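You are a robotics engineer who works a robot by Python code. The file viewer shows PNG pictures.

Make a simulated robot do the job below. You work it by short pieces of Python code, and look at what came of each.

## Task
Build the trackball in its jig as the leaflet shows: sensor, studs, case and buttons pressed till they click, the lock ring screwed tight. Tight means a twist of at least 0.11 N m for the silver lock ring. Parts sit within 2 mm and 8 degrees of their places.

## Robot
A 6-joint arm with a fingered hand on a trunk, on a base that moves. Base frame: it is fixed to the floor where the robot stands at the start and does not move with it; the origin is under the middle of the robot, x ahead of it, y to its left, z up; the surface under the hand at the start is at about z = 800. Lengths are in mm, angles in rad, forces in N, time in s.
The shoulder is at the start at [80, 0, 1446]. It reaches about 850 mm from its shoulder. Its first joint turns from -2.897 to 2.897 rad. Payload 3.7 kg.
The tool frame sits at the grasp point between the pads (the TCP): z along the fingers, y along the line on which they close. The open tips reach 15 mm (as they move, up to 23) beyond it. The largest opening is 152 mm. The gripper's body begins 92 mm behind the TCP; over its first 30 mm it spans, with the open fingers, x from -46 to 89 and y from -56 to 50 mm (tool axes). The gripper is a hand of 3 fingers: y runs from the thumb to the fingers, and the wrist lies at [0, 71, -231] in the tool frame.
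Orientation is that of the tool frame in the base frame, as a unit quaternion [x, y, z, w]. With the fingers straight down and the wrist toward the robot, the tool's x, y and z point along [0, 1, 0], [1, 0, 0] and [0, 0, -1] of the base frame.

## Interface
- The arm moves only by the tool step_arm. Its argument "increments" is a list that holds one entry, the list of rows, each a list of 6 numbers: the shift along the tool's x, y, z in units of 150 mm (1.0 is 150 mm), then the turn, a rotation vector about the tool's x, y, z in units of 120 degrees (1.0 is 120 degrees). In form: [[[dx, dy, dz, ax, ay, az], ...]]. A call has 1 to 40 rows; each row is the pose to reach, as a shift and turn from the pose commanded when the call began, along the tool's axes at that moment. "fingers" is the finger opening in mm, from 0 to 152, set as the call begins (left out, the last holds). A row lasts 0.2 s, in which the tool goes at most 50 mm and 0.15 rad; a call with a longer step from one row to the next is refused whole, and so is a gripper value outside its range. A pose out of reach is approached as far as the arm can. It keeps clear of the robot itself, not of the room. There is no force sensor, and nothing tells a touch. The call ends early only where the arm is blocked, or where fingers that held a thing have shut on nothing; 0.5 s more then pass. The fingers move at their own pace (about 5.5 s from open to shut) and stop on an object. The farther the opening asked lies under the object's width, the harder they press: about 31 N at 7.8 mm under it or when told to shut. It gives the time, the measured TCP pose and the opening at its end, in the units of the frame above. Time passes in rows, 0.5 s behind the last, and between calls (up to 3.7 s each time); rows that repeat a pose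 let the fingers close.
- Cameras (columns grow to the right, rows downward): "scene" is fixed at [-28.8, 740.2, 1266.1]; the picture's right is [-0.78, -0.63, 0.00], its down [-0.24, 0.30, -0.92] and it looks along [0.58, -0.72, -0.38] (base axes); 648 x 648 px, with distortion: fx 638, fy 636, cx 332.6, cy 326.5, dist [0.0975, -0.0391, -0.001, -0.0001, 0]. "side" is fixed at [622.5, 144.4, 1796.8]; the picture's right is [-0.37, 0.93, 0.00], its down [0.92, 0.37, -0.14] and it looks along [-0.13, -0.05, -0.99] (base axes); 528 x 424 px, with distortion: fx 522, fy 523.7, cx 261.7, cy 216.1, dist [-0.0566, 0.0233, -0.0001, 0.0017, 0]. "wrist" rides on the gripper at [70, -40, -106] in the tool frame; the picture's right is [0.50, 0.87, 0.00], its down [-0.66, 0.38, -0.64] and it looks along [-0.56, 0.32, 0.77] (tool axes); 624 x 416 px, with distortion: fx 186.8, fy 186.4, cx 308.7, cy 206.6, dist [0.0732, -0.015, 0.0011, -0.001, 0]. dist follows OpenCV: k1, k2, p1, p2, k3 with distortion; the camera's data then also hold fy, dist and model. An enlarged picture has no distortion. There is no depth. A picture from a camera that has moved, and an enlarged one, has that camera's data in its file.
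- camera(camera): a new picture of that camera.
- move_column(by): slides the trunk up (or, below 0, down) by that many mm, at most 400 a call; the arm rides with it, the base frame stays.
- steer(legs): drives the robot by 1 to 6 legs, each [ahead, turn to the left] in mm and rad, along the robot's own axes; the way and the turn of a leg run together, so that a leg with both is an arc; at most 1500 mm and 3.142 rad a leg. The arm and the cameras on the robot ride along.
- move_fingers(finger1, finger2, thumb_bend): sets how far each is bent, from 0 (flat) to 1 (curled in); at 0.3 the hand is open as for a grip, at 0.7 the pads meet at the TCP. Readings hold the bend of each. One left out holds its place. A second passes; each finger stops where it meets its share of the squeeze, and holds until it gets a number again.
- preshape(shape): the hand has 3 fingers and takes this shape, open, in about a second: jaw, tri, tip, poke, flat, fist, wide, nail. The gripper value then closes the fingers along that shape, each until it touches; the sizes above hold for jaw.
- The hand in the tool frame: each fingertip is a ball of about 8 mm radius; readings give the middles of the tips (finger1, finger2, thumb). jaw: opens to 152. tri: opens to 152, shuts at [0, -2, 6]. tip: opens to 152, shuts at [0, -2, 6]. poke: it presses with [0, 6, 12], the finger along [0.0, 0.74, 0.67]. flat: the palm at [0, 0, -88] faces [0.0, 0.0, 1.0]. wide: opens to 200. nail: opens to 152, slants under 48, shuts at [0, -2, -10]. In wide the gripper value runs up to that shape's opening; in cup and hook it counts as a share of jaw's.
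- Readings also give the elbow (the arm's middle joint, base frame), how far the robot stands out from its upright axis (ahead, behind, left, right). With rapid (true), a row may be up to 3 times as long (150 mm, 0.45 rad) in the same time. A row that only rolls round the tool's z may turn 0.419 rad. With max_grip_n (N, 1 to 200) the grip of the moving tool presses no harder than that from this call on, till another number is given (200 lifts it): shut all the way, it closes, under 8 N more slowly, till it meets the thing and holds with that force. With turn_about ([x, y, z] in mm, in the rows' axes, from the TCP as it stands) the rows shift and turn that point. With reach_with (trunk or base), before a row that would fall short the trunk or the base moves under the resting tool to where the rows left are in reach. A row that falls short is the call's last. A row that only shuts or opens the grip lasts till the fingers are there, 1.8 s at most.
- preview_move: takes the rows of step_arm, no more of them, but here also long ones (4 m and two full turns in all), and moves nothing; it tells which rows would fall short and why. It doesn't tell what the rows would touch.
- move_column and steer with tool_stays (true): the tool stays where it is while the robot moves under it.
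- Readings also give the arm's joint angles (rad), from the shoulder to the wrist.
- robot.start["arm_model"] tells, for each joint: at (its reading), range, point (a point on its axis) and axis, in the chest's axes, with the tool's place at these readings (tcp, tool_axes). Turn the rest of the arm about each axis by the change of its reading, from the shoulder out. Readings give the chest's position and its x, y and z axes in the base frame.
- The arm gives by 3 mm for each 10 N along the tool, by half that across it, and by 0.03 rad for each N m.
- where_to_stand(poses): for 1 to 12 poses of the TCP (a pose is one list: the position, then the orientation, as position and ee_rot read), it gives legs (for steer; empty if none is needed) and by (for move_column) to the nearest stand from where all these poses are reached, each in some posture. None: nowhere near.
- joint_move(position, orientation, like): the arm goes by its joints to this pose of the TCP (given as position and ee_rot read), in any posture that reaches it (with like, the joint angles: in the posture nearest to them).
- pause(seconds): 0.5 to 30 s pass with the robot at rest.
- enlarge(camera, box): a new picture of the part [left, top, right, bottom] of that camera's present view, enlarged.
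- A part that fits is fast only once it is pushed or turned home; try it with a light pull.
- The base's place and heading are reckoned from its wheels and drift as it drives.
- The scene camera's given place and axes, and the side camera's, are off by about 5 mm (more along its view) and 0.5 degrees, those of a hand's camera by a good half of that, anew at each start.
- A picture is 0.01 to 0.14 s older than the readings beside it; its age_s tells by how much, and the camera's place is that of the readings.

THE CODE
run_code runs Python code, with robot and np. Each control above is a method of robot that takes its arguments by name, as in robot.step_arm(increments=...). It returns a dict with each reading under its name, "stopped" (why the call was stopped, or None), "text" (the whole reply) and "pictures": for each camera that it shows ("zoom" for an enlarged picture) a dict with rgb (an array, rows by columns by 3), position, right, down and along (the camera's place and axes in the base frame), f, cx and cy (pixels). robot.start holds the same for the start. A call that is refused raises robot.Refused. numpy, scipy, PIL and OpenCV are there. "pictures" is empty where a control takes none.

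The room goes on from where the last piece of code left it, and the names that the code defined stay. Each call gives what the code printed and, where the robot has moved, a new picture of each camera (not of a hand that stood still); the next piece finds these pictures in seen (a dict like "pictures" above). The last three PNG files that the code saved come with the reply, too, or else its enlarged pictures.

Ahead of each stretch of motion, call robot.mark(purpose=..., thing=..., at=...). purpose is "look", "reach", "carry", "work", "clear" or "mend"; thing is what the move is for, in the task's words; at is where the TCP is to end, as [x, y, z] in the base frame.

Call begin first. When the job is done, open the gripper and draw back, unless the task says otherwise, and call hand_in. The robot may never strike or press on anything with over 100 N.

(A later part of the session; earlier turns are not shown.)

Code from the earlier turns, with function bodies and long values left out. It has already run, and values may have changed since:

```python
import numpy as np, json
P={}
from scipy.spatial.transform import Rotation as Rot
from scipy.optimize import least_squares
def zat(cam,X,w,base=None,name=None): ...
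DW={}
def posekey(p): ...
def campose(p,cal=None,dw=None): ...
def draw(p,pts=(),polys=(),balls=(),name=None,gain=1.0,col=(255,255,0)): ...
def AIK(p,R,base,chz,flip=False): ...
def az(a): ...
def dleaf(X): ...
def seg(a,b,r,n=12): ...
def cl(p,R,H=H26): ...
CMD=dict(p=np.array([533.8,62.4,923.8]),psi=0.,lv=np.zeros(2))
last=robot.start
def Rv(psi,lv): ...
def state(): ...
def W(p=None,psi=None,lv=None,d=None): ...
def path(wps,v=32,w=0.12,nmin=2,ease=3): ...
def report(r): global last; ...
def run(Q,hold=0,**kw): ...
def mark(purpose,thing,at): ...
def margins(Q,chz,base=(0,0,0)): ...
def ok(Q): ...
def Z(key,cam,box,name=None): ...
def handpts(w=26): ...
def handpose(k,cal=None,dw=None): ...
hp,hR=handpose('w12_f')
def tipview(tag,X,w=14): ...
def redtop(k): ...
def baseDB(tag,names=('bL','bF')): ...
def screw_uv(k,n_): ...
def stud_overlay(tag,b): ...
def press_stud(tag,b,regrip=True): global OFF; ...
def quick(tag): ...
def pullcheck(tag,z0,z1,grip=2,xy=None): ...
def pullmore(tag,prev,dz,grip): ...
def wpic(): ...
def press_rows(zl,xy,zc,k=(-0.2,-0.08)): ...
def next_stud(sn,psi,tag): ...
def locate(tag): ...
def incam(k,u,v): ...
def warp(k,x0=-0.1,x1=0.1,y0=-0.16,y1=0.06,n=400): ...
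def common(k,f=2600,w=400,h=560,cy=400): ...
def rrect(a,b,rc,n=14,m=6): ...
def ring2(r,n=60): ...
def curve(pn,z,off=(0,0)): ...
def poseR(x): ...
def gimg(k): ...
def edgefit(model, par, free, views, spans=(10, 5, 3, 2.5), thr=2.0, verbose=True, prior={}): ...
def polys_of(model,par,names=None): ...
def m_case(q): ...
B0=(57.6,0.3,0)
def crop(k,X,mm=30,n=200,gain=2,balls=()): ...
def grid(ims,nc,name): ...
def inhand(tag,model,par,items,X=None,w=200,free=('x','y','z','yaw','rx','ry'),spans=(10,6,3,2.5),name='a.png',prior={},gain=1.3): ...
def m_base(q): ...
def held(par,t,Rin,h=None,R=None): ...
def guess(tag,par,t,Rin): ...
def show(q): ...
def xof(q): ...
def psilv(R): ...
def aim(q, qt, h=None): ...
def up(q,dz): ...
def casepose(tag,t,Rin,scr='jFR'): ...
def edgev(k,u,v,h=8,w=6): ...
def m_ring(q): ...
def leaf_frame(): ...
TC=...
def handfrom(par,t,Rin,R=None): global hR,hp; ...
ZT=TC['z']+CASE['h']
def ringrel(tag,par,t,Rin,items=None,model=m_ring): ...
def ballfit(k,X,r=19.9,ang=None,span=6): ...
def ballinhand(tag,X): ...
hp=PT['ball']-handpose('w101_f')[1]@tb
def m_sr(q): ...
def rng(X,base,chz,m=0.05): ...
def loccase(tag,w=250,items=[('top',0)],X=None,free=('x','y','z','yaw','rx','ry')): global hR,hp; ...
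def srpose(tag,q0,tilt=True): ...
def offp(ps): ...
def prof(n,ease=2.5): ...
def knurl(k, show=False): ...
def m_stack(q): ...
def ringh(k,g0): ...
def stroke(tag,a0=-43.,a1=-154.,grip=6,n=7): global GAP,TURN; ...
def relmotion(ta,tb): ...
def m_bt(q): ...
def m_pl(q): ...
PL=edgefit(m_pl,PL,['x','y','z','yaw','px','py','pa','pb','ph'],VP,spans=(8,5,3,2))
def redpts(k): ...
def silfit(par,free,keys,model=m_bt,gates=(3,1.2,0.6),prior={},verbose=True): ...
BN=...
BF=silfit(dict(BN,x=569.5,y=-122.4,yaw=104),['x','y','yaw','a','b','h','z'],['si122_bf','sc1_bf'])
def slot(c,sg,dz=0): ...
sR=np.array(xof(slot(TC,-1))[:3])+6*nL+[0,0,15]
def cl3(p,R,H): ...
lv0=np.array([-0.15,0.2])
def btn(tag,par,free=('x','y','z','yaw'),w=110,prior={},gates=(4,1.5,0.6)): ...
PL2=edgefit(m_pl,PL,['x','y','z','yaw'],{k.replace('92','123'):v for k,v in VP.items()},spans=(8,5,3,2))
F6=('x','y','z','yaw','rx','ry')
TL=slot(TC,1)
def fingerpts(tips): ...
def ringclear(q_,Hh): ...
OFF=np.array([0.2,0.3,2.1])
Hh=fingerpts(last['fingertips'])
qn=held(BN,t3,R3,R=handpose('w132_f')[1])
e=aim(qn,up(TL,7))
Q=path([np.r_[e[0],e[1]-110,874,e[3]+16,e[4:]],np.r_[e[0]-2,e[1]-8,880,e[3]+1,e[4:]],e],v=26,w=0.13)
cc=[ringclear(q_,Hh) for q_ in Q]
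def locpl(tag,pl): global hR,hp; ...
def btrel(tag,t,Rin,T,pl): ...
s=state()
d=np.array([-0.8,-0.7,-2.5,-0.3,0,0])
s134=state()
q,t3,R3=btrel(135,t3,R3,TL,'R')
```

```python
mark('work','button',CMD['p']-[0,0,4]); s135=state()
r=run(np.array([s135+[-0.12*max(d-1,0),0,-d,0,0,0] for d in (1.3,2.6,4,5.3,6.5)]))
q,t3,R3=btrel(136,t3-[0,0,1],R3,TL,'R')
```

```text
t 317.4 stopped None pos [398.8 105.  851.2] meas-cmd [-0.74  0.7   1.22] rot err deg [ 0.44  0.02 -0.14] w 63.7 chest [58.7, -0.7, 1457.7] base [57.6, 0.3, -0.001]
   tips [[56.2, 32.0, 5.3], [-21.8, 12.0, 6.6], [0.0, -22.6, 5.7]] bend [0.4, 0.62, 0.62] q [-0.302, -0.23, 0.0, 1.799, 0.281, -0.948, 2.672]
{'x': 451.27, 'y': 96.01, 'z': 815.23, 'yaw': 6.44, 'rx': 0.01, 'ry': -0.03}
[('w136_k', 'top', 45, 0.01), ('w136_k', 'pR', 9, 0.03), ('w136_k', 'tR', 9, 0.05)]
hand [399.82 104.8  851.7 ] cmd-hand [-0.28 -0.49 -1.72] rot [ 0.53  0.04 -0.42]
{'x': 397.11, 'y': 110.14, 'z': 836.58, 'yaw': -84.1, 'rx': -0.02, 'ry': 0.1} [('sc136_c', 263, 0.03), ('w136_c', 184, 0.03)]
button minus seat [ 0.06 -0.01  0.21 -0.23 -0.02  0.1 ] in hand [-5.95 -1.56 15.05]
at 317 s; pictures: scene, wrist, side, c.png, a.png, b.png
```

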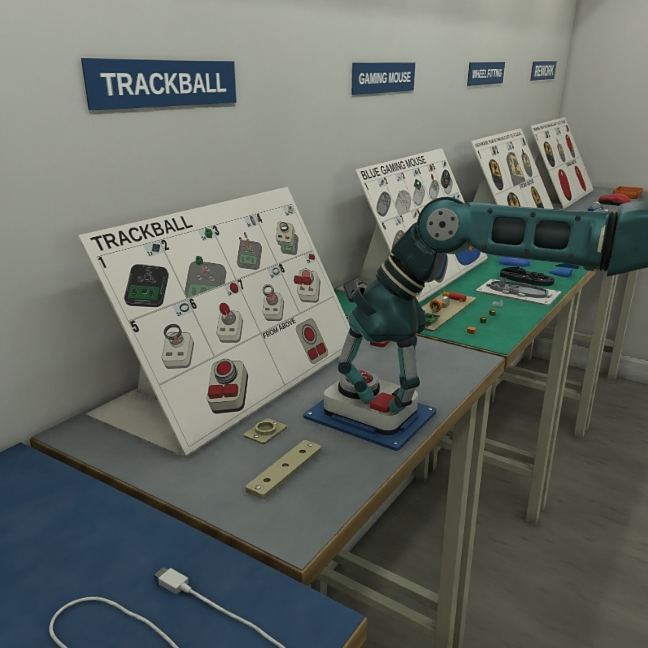

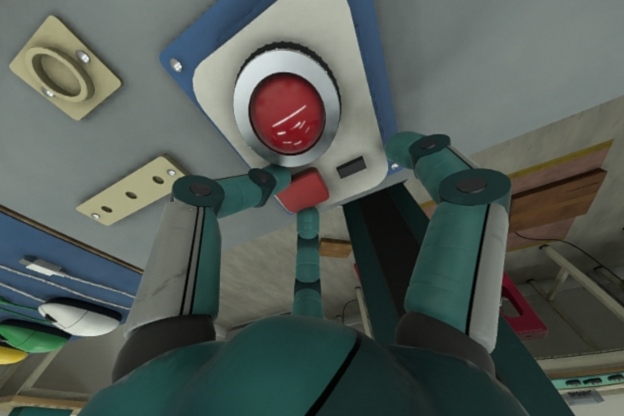

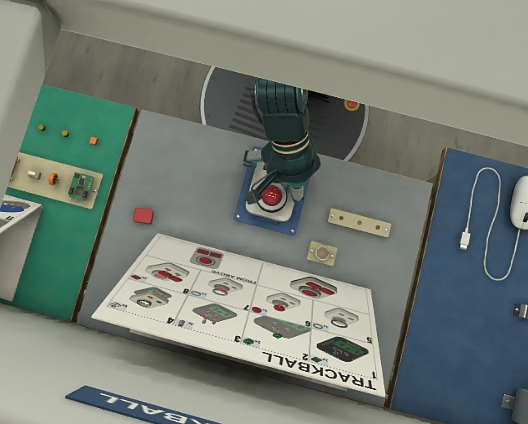

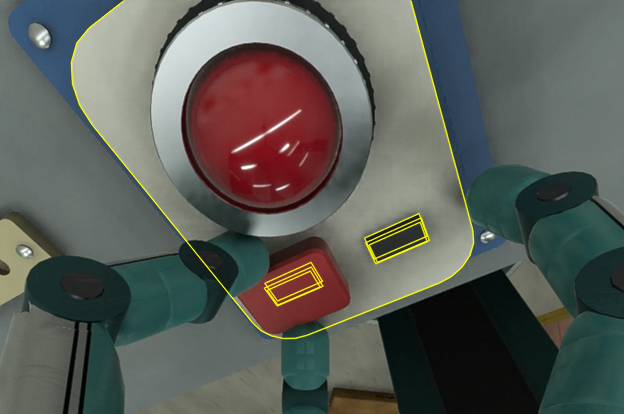

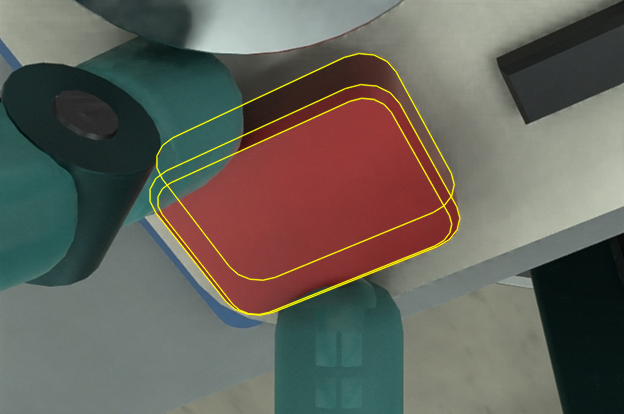

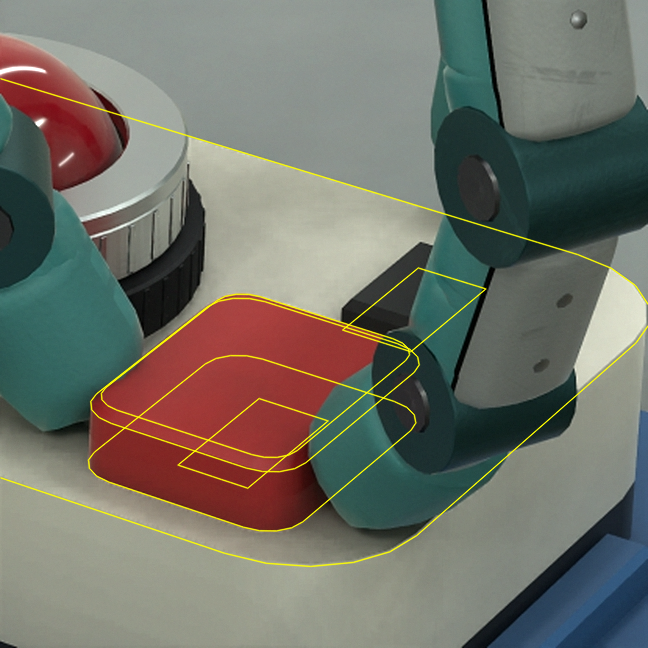

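```python
r=run(np.array([s135+[-0.12*max(d-1,0),0,-d,0,0,0] for d in (4.5,2.5,1,0)]))
q,t3,R3=btrel(137,t3+[-0.8,0.5,2.8],R3,TL,'R')
```

```text
t 318.7 stopped None pos [399.2 104.7 852.5] meas-cmd [-1.    0.4  -3.98] rot err deg [ 0.14 -0.09  0.02] w 62.8 chest [60.9, -0.3, 1459.1] base [57.6, 0.3, -0.001]
   tips [[56.2, 32.0, 5.3], [-22.4, 13.9, 8.1], [0.1, -22.7, 5.0]] bend [0.4, 0.6, 0.62] q [-0.304, -0.23, 0.0, 1.813, 0.274, -0.96, 2.677]
{'x': 450.67, 'y': 95.35, 'z': 815.46, 'yaw': 6.17, 'rx': -0.05, 'ry': -0.02}
[('w137_k', 'top', 51, 0.01), ('w137_k', 'pR', 9, 0.02), ('w137_k', 'tR', 9, 0.05)]
hand [400.87 104.38 854.45] cmd-hand [-0.66 -0.08  2.03] rot [ 0.24 -0.01 -0.19]
{'x': 397.09, 'y': 110.13, 'z': 836.63, 'yaw': -84.19, 'rx': 0.02, 'ry': 0.21} [('sc137_c', 277, 0.04), ('w137_c', 193, 0.03)]
button minus seat [ 0.04 -0.03  0.25 -0.31  0.02  0.21] in hand [-7.02 -1.11 17.74]
at 319 s; pictures: scene, wrist, side, c.png, a.png, b.png
```

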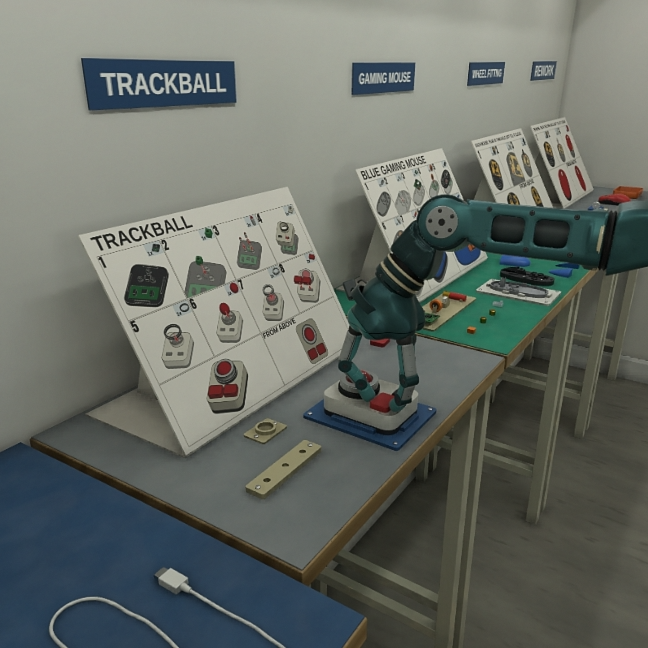

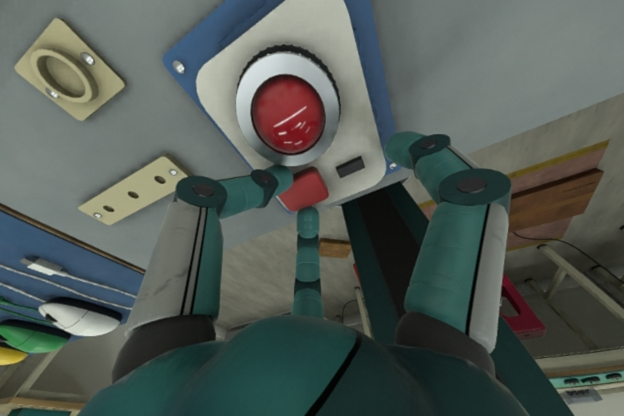

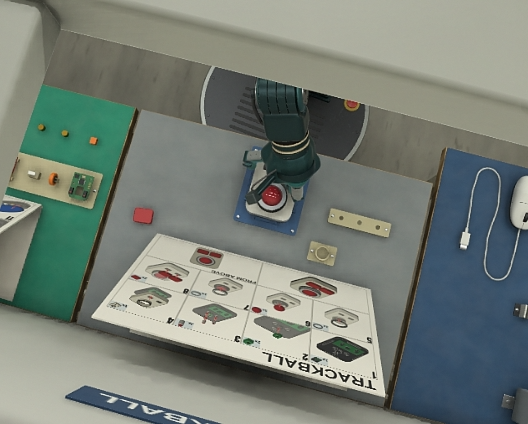

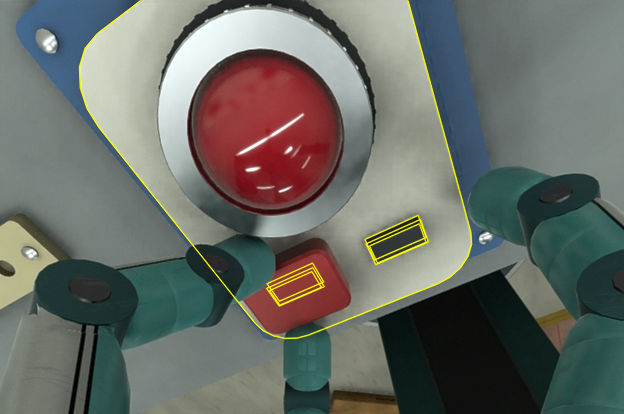

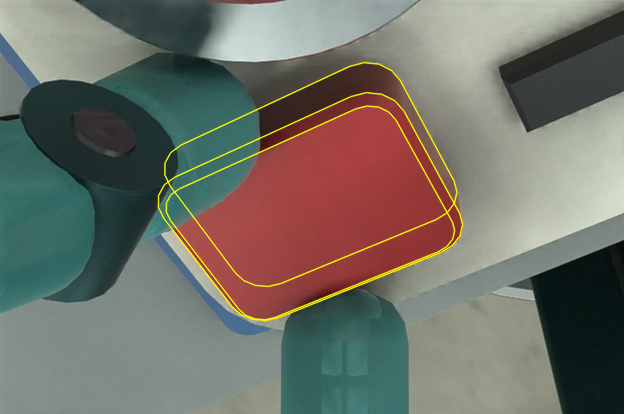

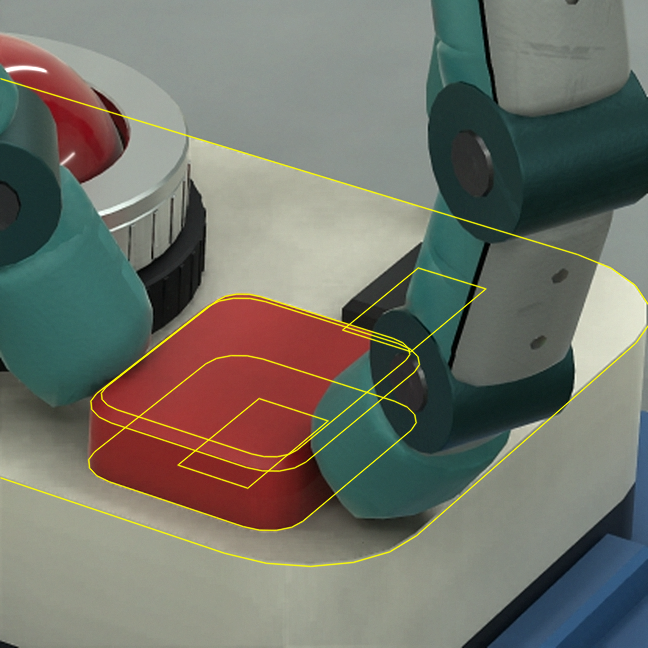

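```python
r=run(np.array([s135+[0,0,d,0,0,0] for d in (1,2.2)]))
q,t3,R3=btrel(138,t3+[0,0,2.2],R3,TL,'R')
```

```text
t 319.6 stopped None pos [399.3 105.  856.1] meas-cmd [-0.9   0.7  -2.58] rot err deg [ 0.14 -0.09  0.02] w 63.2 chest [61.0, -0.2, 1459.1] base [57.6, 0.3, -0.001]
   tips [[56.2, 32.0, 5.3], [-22.4, 13.9, 8.1], [0.1, -22.7, 5.0]] bend [0.4, 0.61, 0.62] q [-0.305, -0.232, 0.0, 1.824, 0.272, -0.969, 2.681]
{'x': 451.56, 'y': 95.68, 'z': 814.34, 'yaw': 6.31, 'rx': -0.02, 'ry': -0.03}
[('w138_k', 'top', 50, 0.01), ('w138_k', 'pR', 9, 0.03), ('w138_k', 'tR', 9, 0.03)]
hand [400.79 104.5  856.74] cmd-hand [-0.58 -0.2   1.94] rot [ 0.21 -0.02 -0.2 ]
{'x': 397.12, 'y': 110.14, 'z': 836.63, 'yaw': -84.2, 'rx': 0.09, 'ry': 0.06} [('sc138_c', 296, 0.04), ('w138_c', 208, 0.04)]
button minus seat [ 0.07 -0.02  0.26 -0.33  0.09  0.06] in hand [-6.9  -1.19 20.02]
at 320 s; pictures: scene, wrist, side, c.png, a.png, b.png
```

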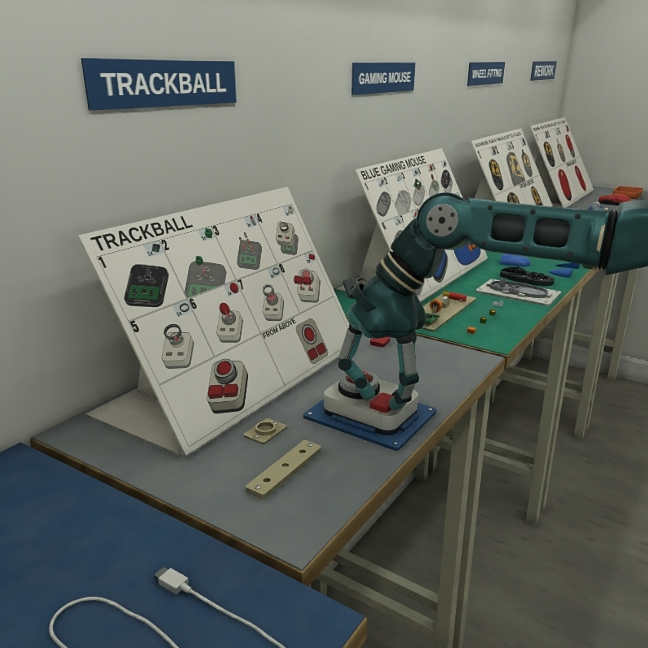

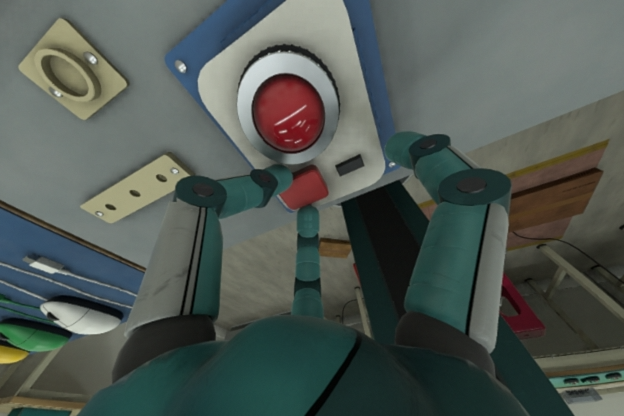

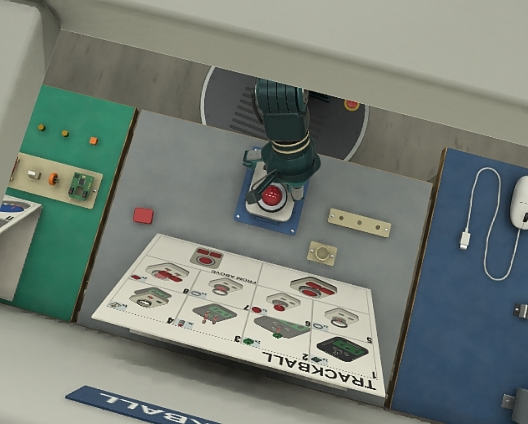

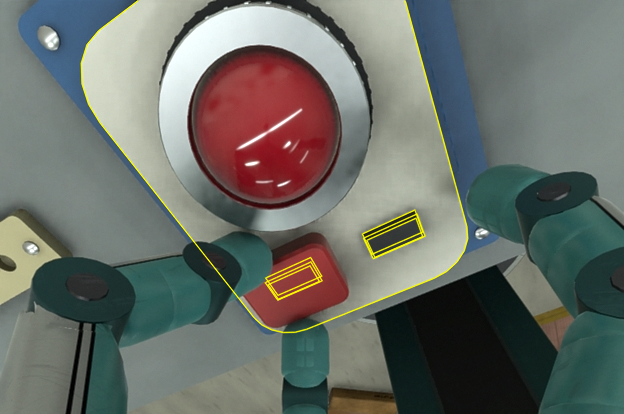

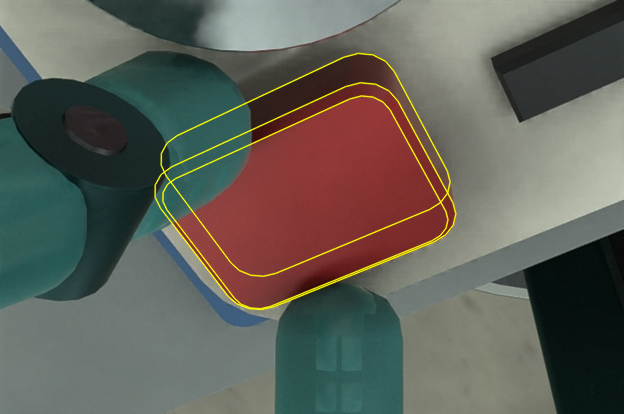

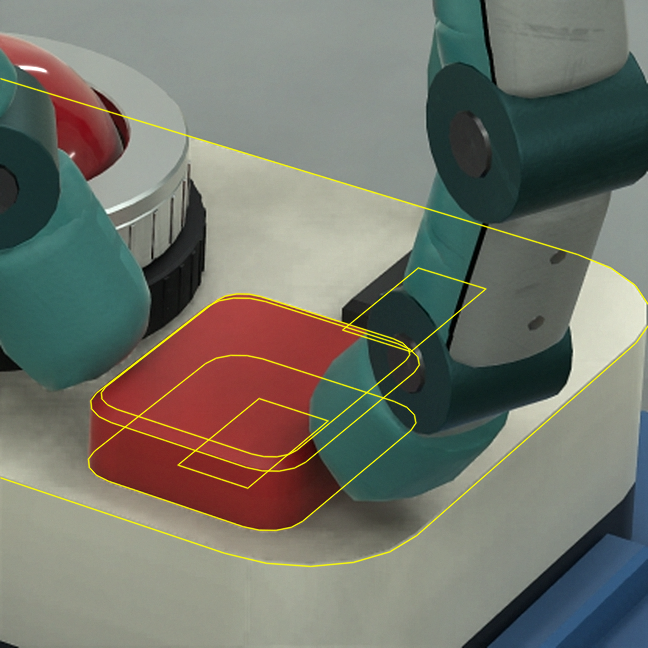

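```python
gF=np.r_[np.array([BF['x'],BF['y']])+7*az(BF['yaw'])[:2],816]; pF=BF['yaw']-180
mark('clear','button',[399,104,885])
Q=path([W(d=[-2,0,22]),W([425,10,893],-122,[0,0.3]),W([530,-108,900],-86,lv0),W(np.r_[gF[:2],900]+[0,0,2],pF,lv0)],v=28,w=0.13)
Hh=fingerpts(last['fingertips']); H=handpts(48); H2=fingerpts([[56,32,6],[-27,16,6],[0,-65,6]])
print(len(Q),margins(Q,1459,B0).round(2),[ringclear(q_,Hh) for q_ in Q],[round(min(cl(q_[:3],Rv(q_[3],q_[4:]),HH)[0] for HH in (H,H2))) for q_ in Q]); assert ok(Q)
print([round(AIK(gF+[0,0,dz],Rv(pF,[0,0]),B0,1387)[1],2) for dz in (-2,15,40)],[round(AIK(sR+[0,0,dz],Rv(-84,[0,0]),B0,1387)[1],2) for dz in (-5,15,35)],[cl(gF,Rv(pF,[0,0]),HH) for HH in (H,H2)])
```

```text
14 [0.31 0.33 0.56 0.64 0.61 0.48 0.38 0.29 0.22 0.16 0.13 0.12 0.14 0.16] [6.1, 15.8, 17.3, 21.7, 33.6, 48.9, 63.5, 81.3, 100.6, 121.0, 141.4, 158.2, 168.7, 173.3] [116, 124, 126, 128, 128, 127, 123, 108, 93, 80, 70, 58, 51, 47]
[np.float64(0.14), np.float64(0.16), np.float64(0.06)] [np.float64(0.18), np.float64(0.13), np.float64(0.07)] [(np.float64(8.930154332046726), array([  78.,  -45., -120.])), (np.float64(25.03284877755229), array([  0., -65.,   6.]))]
at 320 s; pictures: scene, wrist, side
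```

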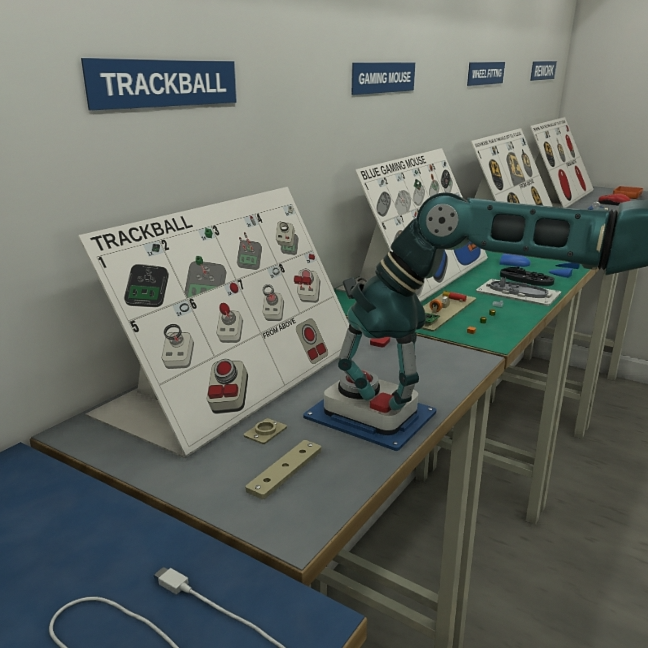

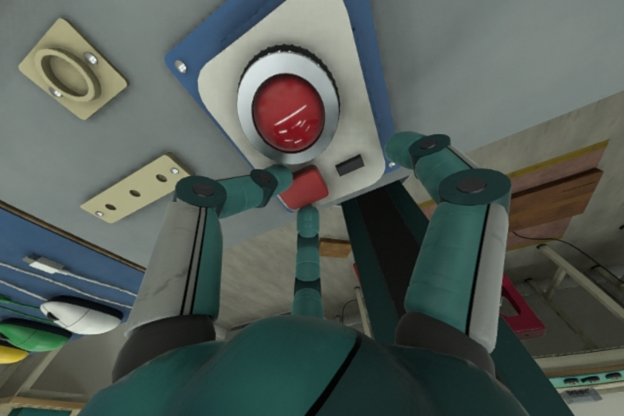

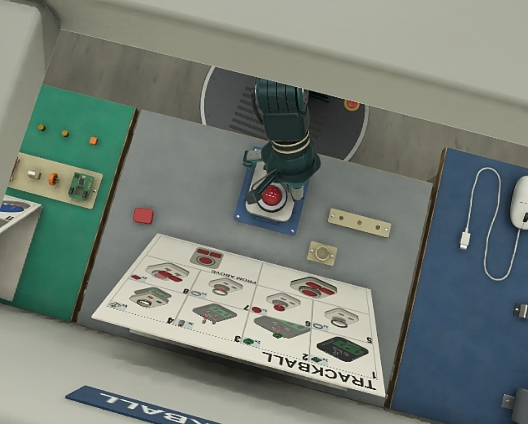

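```python
mark('reach','button',gF); r=run(Q,fingers=38)
r=robot.move_fingers(finger1=0.605,finger2=0.605,thumb_bend=0.40); report(r)
r=robot.move_column(by=-72); CMD['p']=CMD['p']+[0,0,-72]; report(r)
q,t_,R_=btn(139,BF); handfrom(BF,t_,R_); print(t_)
Z('sc139_h','scene',[300,240,430,370]); draw('sc139_h',name='b.png',gain=1.6)
P['sc139_pl']=zat('scene',[399,90,838],50); P['si139_pl']=zat('side',[399,90,838],44); P['si139_c']=zat('side',[432,94,836],80)
PL3=edgefit(m_pl,PL2,['x','y','z','yaw'],{'sc139_pl':[('top',0),('pR',1),('tR',-1)],'si139_pl':[('top',0),('pR',1),('sR',-1)],'si139_c':[('top',0)]},spans=(8,5,3,2))
b1=silfit(TL,list(F6),['sc139_pl','si139_pl'],gates=(1.5,0.8,0.4)); print(np.array(xof(b1))-xof(slot(PL3,1))); draw('sc139_pl',name='c.png',gain=1.6);
```

```text
t 322.8 stopped None pos [ 566.4 -116.8  899.3] meas-cmd [-1.58 -1.05 -2.7 ] rot err deg [0.33 0.05 0.19] w 37.3 chest [61.2, -0.4, 1459.1] base [57.6, 0.3, -0.001]
   tips [[24.6, 13.8, 6.5], [-23.0, 12.1, 5.8], [-0.5, -26.9, 6.0]] bend [0.6, 0.6, 0.6] q [0.394, 0.618, 0.0, 0.819, 0.569, -1.852, 0.972]
t 324.0 stopped None pos [ 566.1 -116.8  899.2] meas-cmd [-1.88 -1.05 -2.8 ] rot err deg [0.33 0.05 0.07] w 52.0 chest [61.2, -0.3, 1459.1] base [57.6, 0.3, -0.001]
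   tips [[24.6, 13.8, 6.5], [-23.0, 12.1, 5.8], [-0.5, -49.0, 7.8]] bend [0.6, 0.6, 0.52] q [0.396, 0.614, 0.0, 0.824, 0.571, -1.852, 0.974]
t 325.4 stopped None pos [ 566.4 -116.5  828.7] meas-cmd [-1.58 -0.75 -1.3 ] rot err deg [ 0.34 -0.06  0.07] w 68.8 chest [60.9, 0.5, 1385.9] base [57.6, 0.3, -0.001]
   tips [[24.6, 13.8, 6.5], [-23.0, 12.1, 5.8], [-0.1, -67.1, 5.9]] bend [0.6, 0.6, 0.41] q [0.396, 0.614, 0.0, 0.827, 0.571, -1.855, 0.976]
{'x': 571.62, 'y': -123.49, 'z': 800.92, 'yaw': 103.85} [('w139_c', 299, 0.02)]
hand [ 567.09 -115.24  828.12] cmd-hand [ 0.89 -0.51  1.88] rot [0.36 0.01 0.  ]
[ 0.66  7.76 27.07]
{'x': 450.93, 'y': 95.87, 'z': 814.81, 'yaw': 6.18}
[('sc139_pl', 'top', 32, 0.06), ('sc139_pl', 'pR', 9, 0.03), ('sc139_pl', 'tR', 18, 0.01), ('si139_pl', 'top', 24, 0.02), ('si139_pl', 'pR', 9, 0.01), ('si139_pl', 'sR', 9, 0.02), ('si139_c', 'top', 69, 0.05)]
{'x': 397.09, 'y': 110.16, 'z': 836.58, 'yaw': -84.05, 'rx': 0.08, 'ry': -0.17} [('sc139_pl', 443, 0.04), ('si139_pl', 247, 0.04)]
[   0.      0.      0.07 -180.22    0.08   -0.17]
at 325 s; pictures: scene, wrist, side, a.png, b.png, c.png
```

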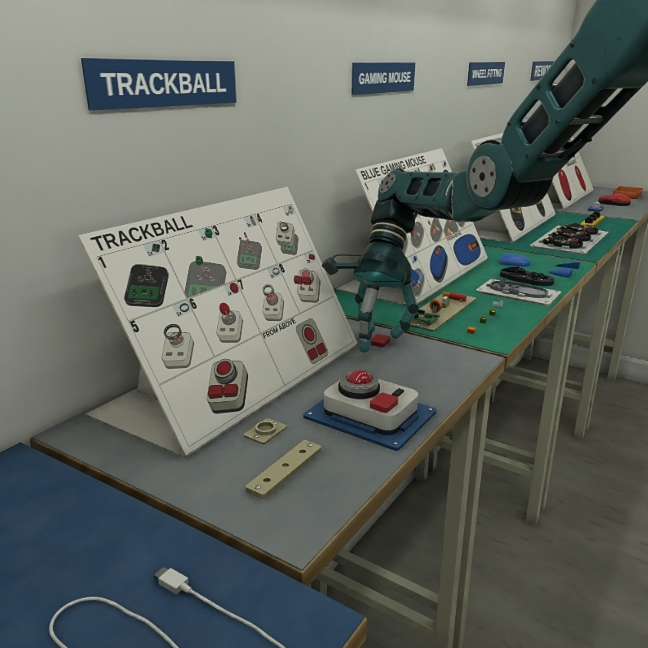

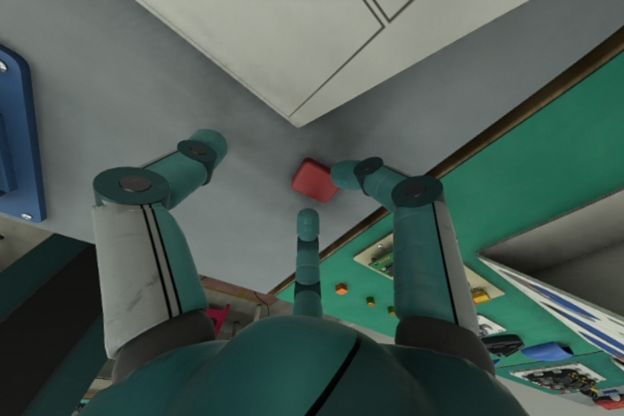

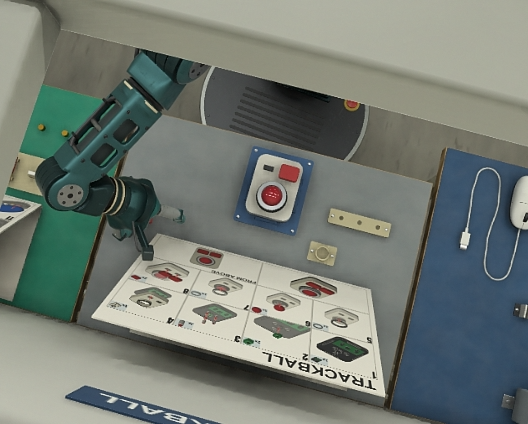

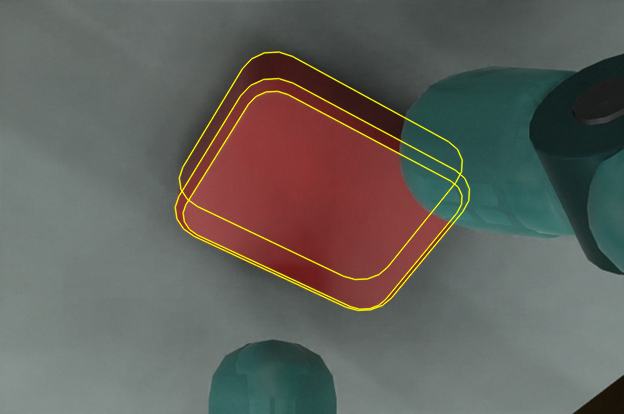

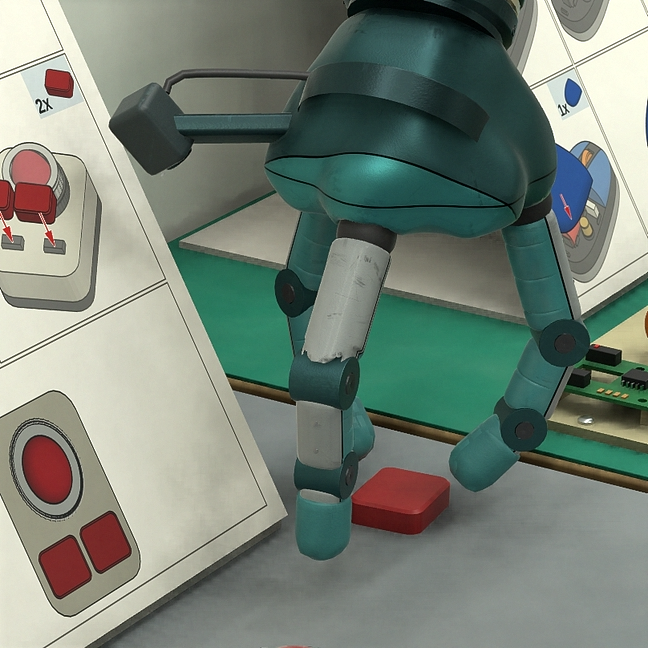

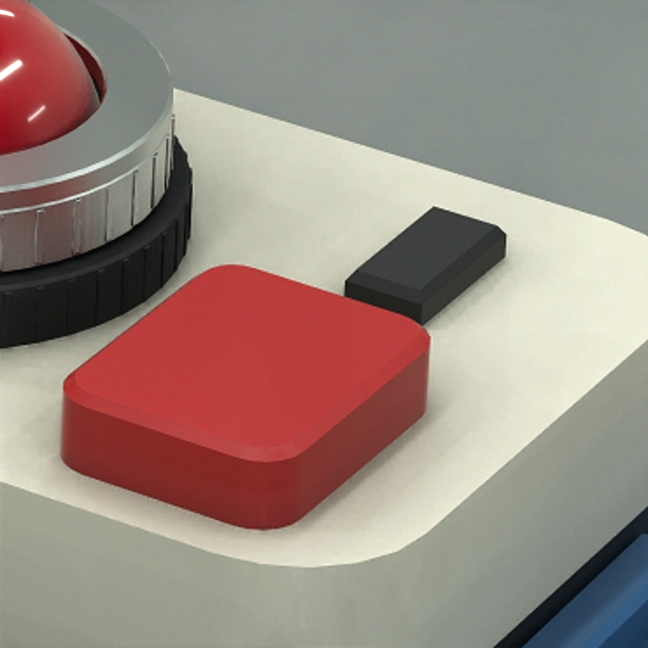

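```python
TC.update(x=PL3['x'],y=PL3['y'],yaw=PL3['yaw'])
s=state(); d=np.r_[0.6*az(pF)[:2],0,0,0,0]
r=run(np.array([s+d+[0,0,-z,0,0,0] for z in (2.5,6.5,10,12.1)]))
qb,t_,R_=btn(140,BF,free=F6,prior=dict(rx=0.3,ry=0.3)); print(t_)
assert abs(t_[2]-15)<0.9
r=robot.move_fingers(finger1=0.632,finger2=0.632); report(r)
qb,t_,R_=btn(141,qb,free=F6,prior=dict(rx=0.1,ry=0.1)); print(t_)
P['sc141_c']=zat('scene',gF,60); draw('sc141_c',name='b.png',gain=1.6); Z('si141_h','side',[100,190,200,270]); draw('si141_h',name='c.png',gain=1.6);
```

```text
t 326.5 stopped None pos [ 567.5 -116.2  815.1] meas-cmd [-0.62  0.13 -2.8 ] rot err deg [0.33 0.05 0.07] w 68.8 chest [60.9, 0.5, 1385.9] base [57.6, 0.3, -0.001]
   tips [[24.6, 13.8, 6.5], [-23.0, 12.1, 5.8], [-0.1, -67.1, 5.9]] bend [0.6, 0.6, 0.41] q [0.396, 0.639, 0.0, 0.731, 0.56, -1.796, 0.935]
{'x': 570.8, 'y': -123.41, 'z': 800.79, 'yaw': 104.18, 'rx': -0.25, 'ry': -0.12} [('w140_c', 323, 0.02)]
[ 0.25  7.1  15.06]
t 327.8 stopped None pos [ 567.8 -116.5  816.8] meas-cmd [-0.32 -0.17 -1.1 ] rot err deg [0.1  0.02 0.06] w 66.2 chest [60.4, 0.4, 1385.9] base [57.6, 0.3, -0.001]
   tips [[19.9, 11.8, 6.5], [-21.0, 12.1, 7.6], [-0.1, -67.1, 5.9]] bend [0.62, 0.61, 0.41] q [0.396, 0.641, 0.0, 0.733, 0.559, -1.798, 0.939]
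{'x': 568.88, 'y': -122.56, 'z': 801.81, 'yaw': 105.01, 'rx': -0.22, 'ry': -0.16} [('w141_c', 271, 0.02)]
[-1.15  5.66 16.04]
at 328 s; pictures: scene, wrist, side, a.png, b.png, c.png
```

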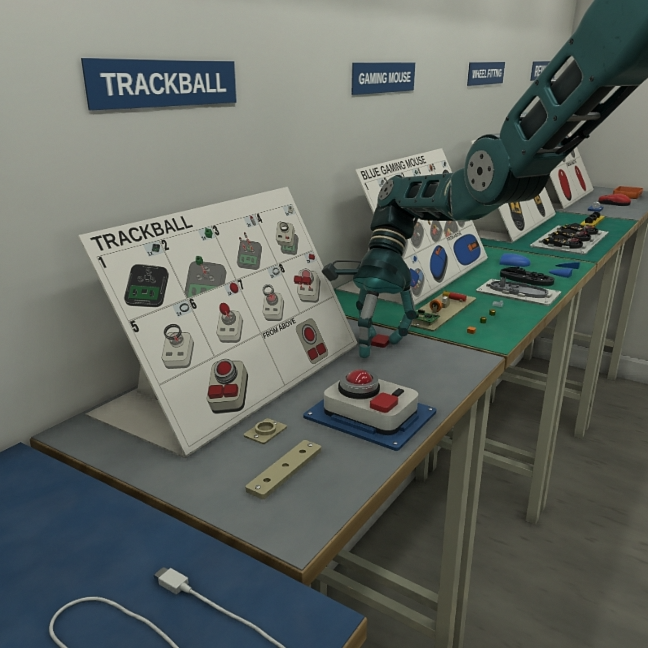

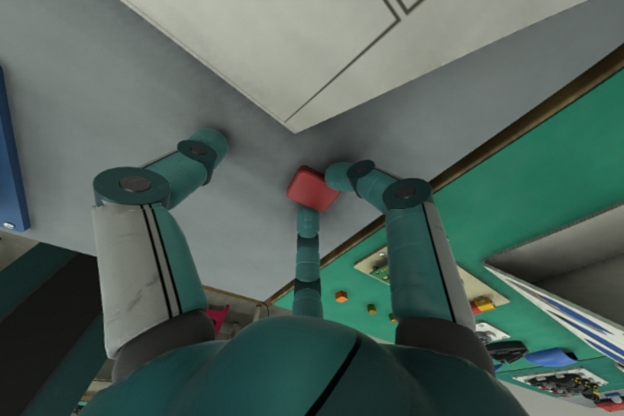

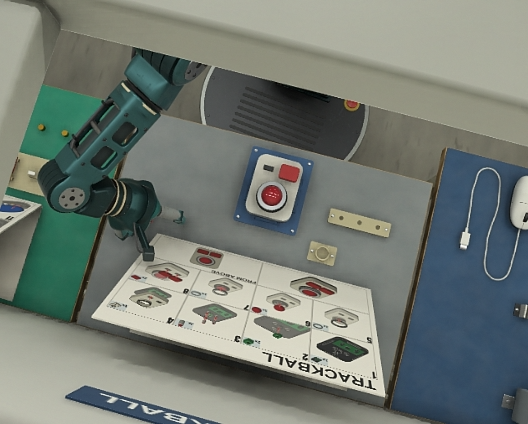

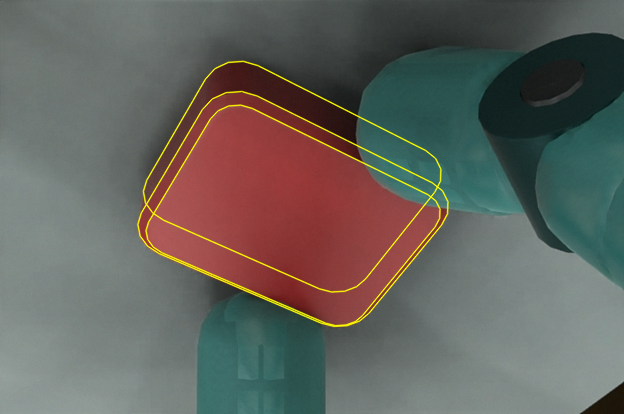

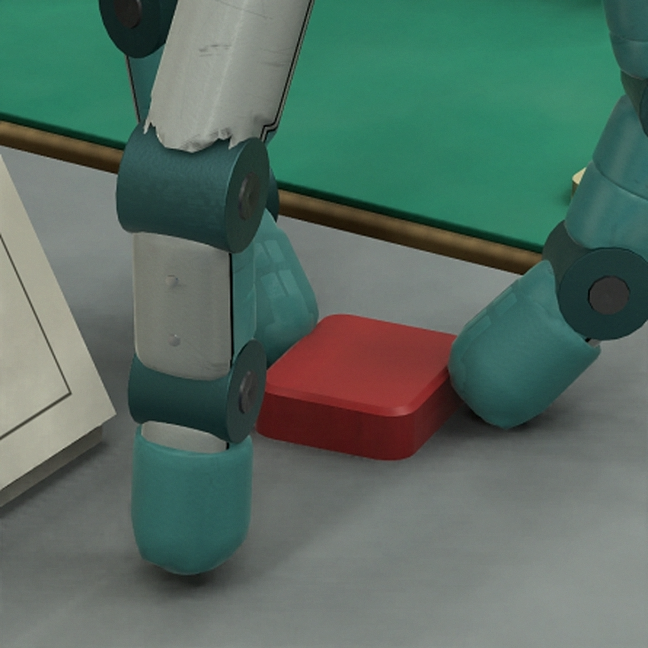

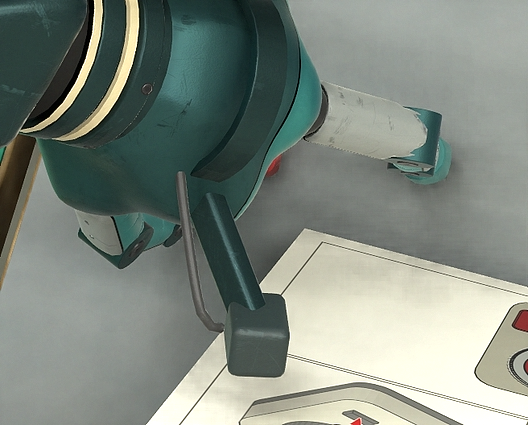

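```python
mark('carry','button',sR)
s=state(); r=run(np.array([s+[0,0,1.5,0,0,0],s+[0,0,4,0,0,0],s+[-1.5,0,7.5,0,0,0]]))
q,t2,R2=btn(142,guess(142,BF,t_,R_),free=F6,prior=dict(rx=0.05,ry=0.05)); print(t2)
P['sc142_c']=zat('scene',gF,60); draw('sc142_c',name='b.png',gain=1.6);
```

```text
t 328.8 stopped None pos [ 565.7 -117.1  823.2] meas-cmd [-0.92 -0.77 -2.2 ] rot err deg [ 0.47 -0.16 -0.06] w 65.0 chest [60.8, 0.5, 1385.9] base [57.6, 0.3, -0.001]
   tips [[17.5, 11.6, 6.1], [-22.0, 13.4, 7.8], [-0.1, -67.1, 5.9]] bend [0.63, 0.6, 0.41] q [0.398, 0.618, 0.0, 0.803, 0.565, -1.838, 0.962]
{'x': 566.9, 'y': -122.77, 'z': 806.96, 'yaw': 108.3, 'rx': 1.21, 'ry': -6.2} [('w142_c', 248, 0.02)]
[-2.17  5.59 16.15]
at 329 s; pictures: scene, wrist, side, a.png, b.png
```

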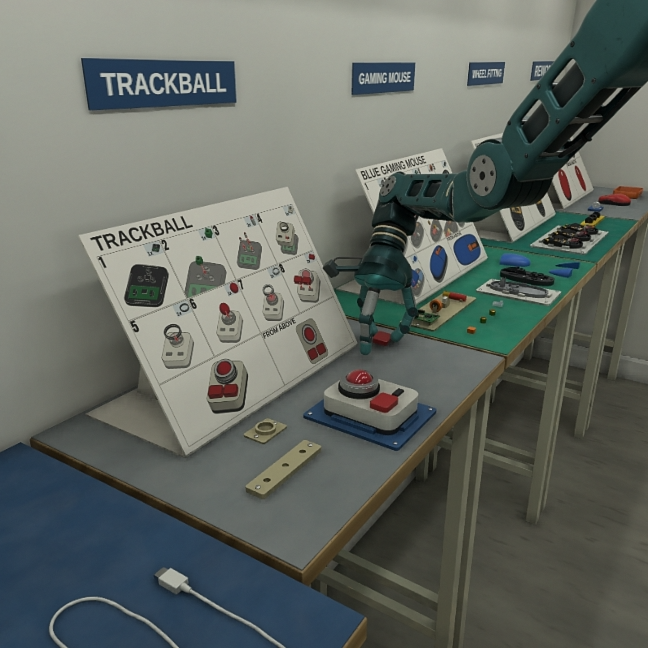

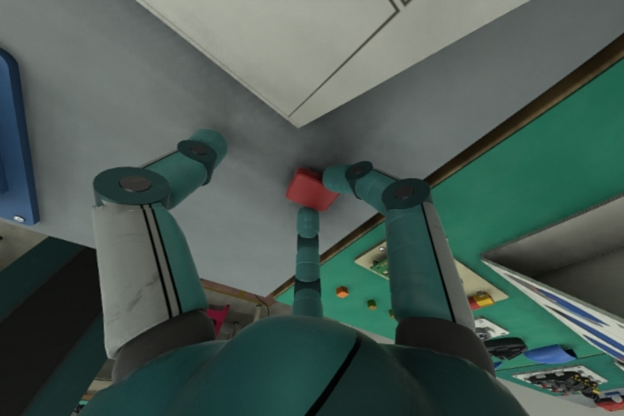

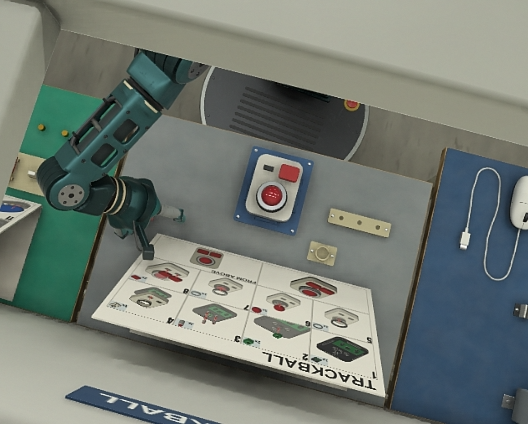

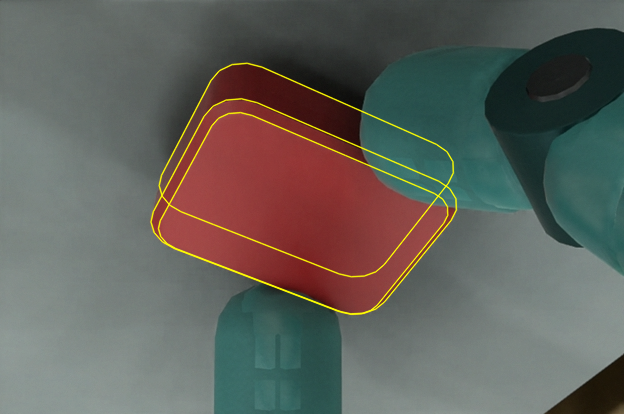

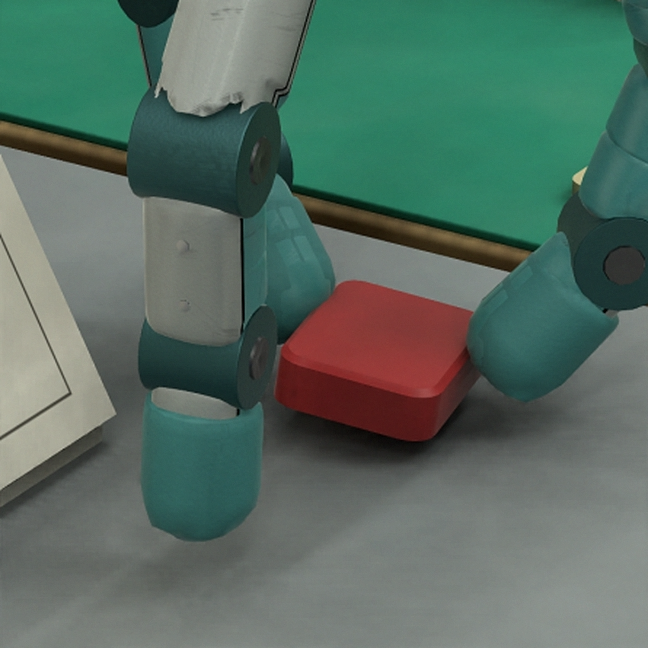

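```python
Q=path([W([480,-85,832],-82)],v=26); assert ok(Q); r=run(Q)
q,t3,R3=btn(143,guess(143,BF,t2,R2),free=F6,prior=dict(rx=0.05,ry=0.05)); print(t3,t3-t2,np.degrees(Rot.from_matrix(R3@R2.T).as_rotvec()))
OFF=np.array([0.3,-0.2,1.9]); Hh=fingerpts(last['fingertips']); TR=slot(TC,-1)
qn=held(BF,t3,R3,R=handpose('w143_f')[1]); e=aim(qn,up(TR,7)); print(e,[ringclear(e-[0,0,dz,0,0,0],Hh) for dz in (0,3,5,7,9)],margins([e,e+[0,0,20,0,0,0],e-[0,0,14,0,0,0]],1386,B0))
P['sc143_c']=zat('scene',np.array(xof(q)[:3]),60); draw('sc143_c',name='b.png',gain=1.6,polys=polys_of(m_bt,q));
```

```text
t 330.4 stopped None pos [478.8 -84.7 828.9] meas-cmd [-1.2  0.3 -3.1] rot err deg [-0.01 -0.09 -0.2 ] w 64.9 chest [61.0, 0.5, 1385.9] base [57.6, 0.3, -0.001]
   tips [[17.5, 11.6, 6.1], [-22.0, 13.4, 7.8], [-0.1, -67.1, 5.9]] bend [0.63, 0.6, 0.41] q [0.417, 0.243, 0.0, 1.452, 0.646, -2.011, 1.201]
{'x': 477.92, 'y': -90.87, 'z': 813.81, 'yaw': 102.27, 'rx': 0.03, 'ry': -6.56} [('w143_c', 256, 0.02)]
[-2.22  5.6  16.22] [-0.05  0.01  0.07] [-0.17  0.36 -0.03]
[405.5   75.76 861.2  -88.08   6.39  -0.45] [5.0, 4.4, 3.8, 3.3, 2.9] [0.11 0.06 0.15]
at 330 s; pictures: scene, wrist, side, a.png, b.png
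```

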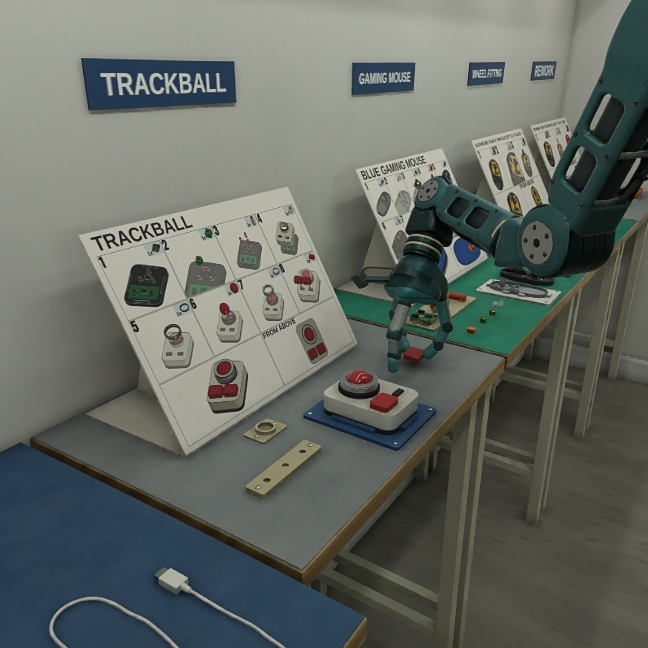

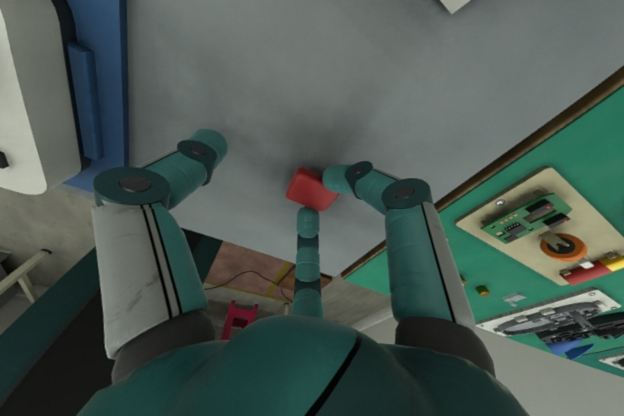

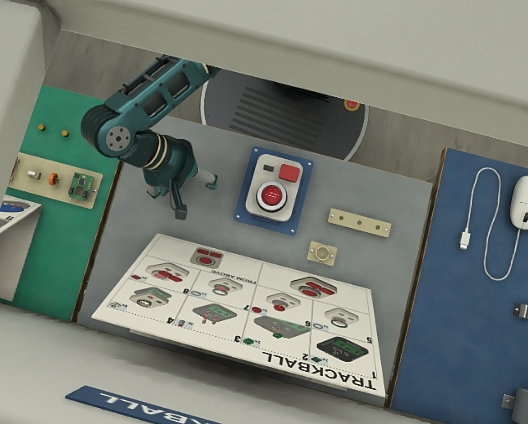

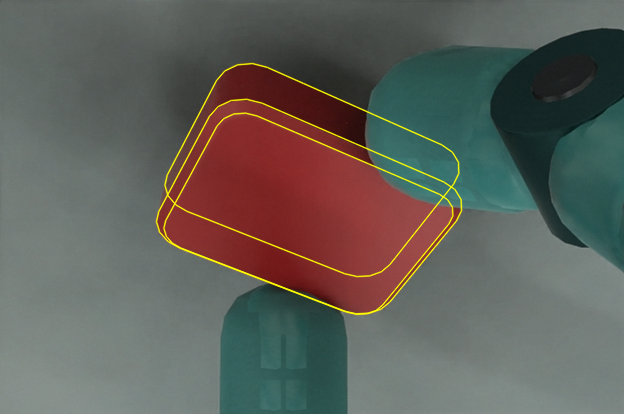

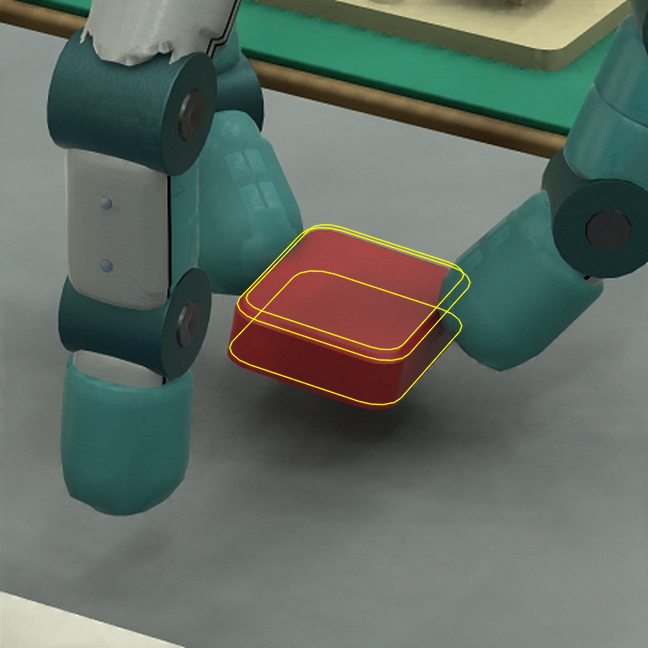

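```python
Q=path([np.r_[440,-62,868,-86,e[4:]*0.5],np.r_[e[0]-1,-15,878,e[3],e[4:]],np.r_[e[0]-1.5,e[1]-3,878,e[3],e[4:]],e],v=24,w=0.13); cc=[ringclear(q_,Hh) for q_ in Q]; print(len(Q),margins(Q,1386,B0).round(2),cc); print(Q[:,:3].round()); assert ok(Q) and min(cc)>2
mark('carry','button',e[:3]); r=run(Q)
q,t3,R3=btrel(144,t3,R3,TR,None)
```

```text
12 [-0.03 -0.07 -0.11 -0.14 -0.15 -0.14 -0.1  -0.05 -0.    0.05  0.09  0.11] [73.4, 69.6, 61.2, 52.8, 45.1, 37.4, 25.8, 19.7, 21.6, 17.0, 7.3, 5.0]
[[475. -83. 838.]
 [465. -79. 848.]
 [450. -70. 862.]
 [434. -57. 870.]
 [418. -42. 875.]
 [406. -23. 878.]
 [404.  -0. 878.]
 [404.  22. 878.]
 [404.  45. 878.]
 [404.  68. 878.]
 [405.  75. 869.]
 [406.  76. 861.]]
would fall short: row 1, 2, 3, 4, 5, 6, 7, 8, 9 (row 1: joint 5 at its end (1 is at the shoulder); short by 7.0 mm and 0.017 rad; another posture of the arm reaches the last pose; with reach_with the robot looks for a place from which the rows are in reach)
Traceback (most recent call last):
  File "code203", line 1, in <module>
    Q=path([np.r_[440,-62,868,-86,e[4:]*0.5],np.r_[e[0]-1,-15,878,e[3],e[4:]],np.r_[e[0]-1.5,e[1]-3,878,e[3],e[4:]],e],v=24,w=0.13); cc=[ringclear(q_,Hh) for q_ in Q]; print(len(Q),margins(Q,1386,B0).round(2),cc); print(Q[:,:3].round()); assert ok(Q) and min(cc)>2
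                                                                                                                                                                                                                                                     ^^^^^^^^^^^^^^^^^^^
AssertionError
at 330 s; pictures: scene, wrist, side
```

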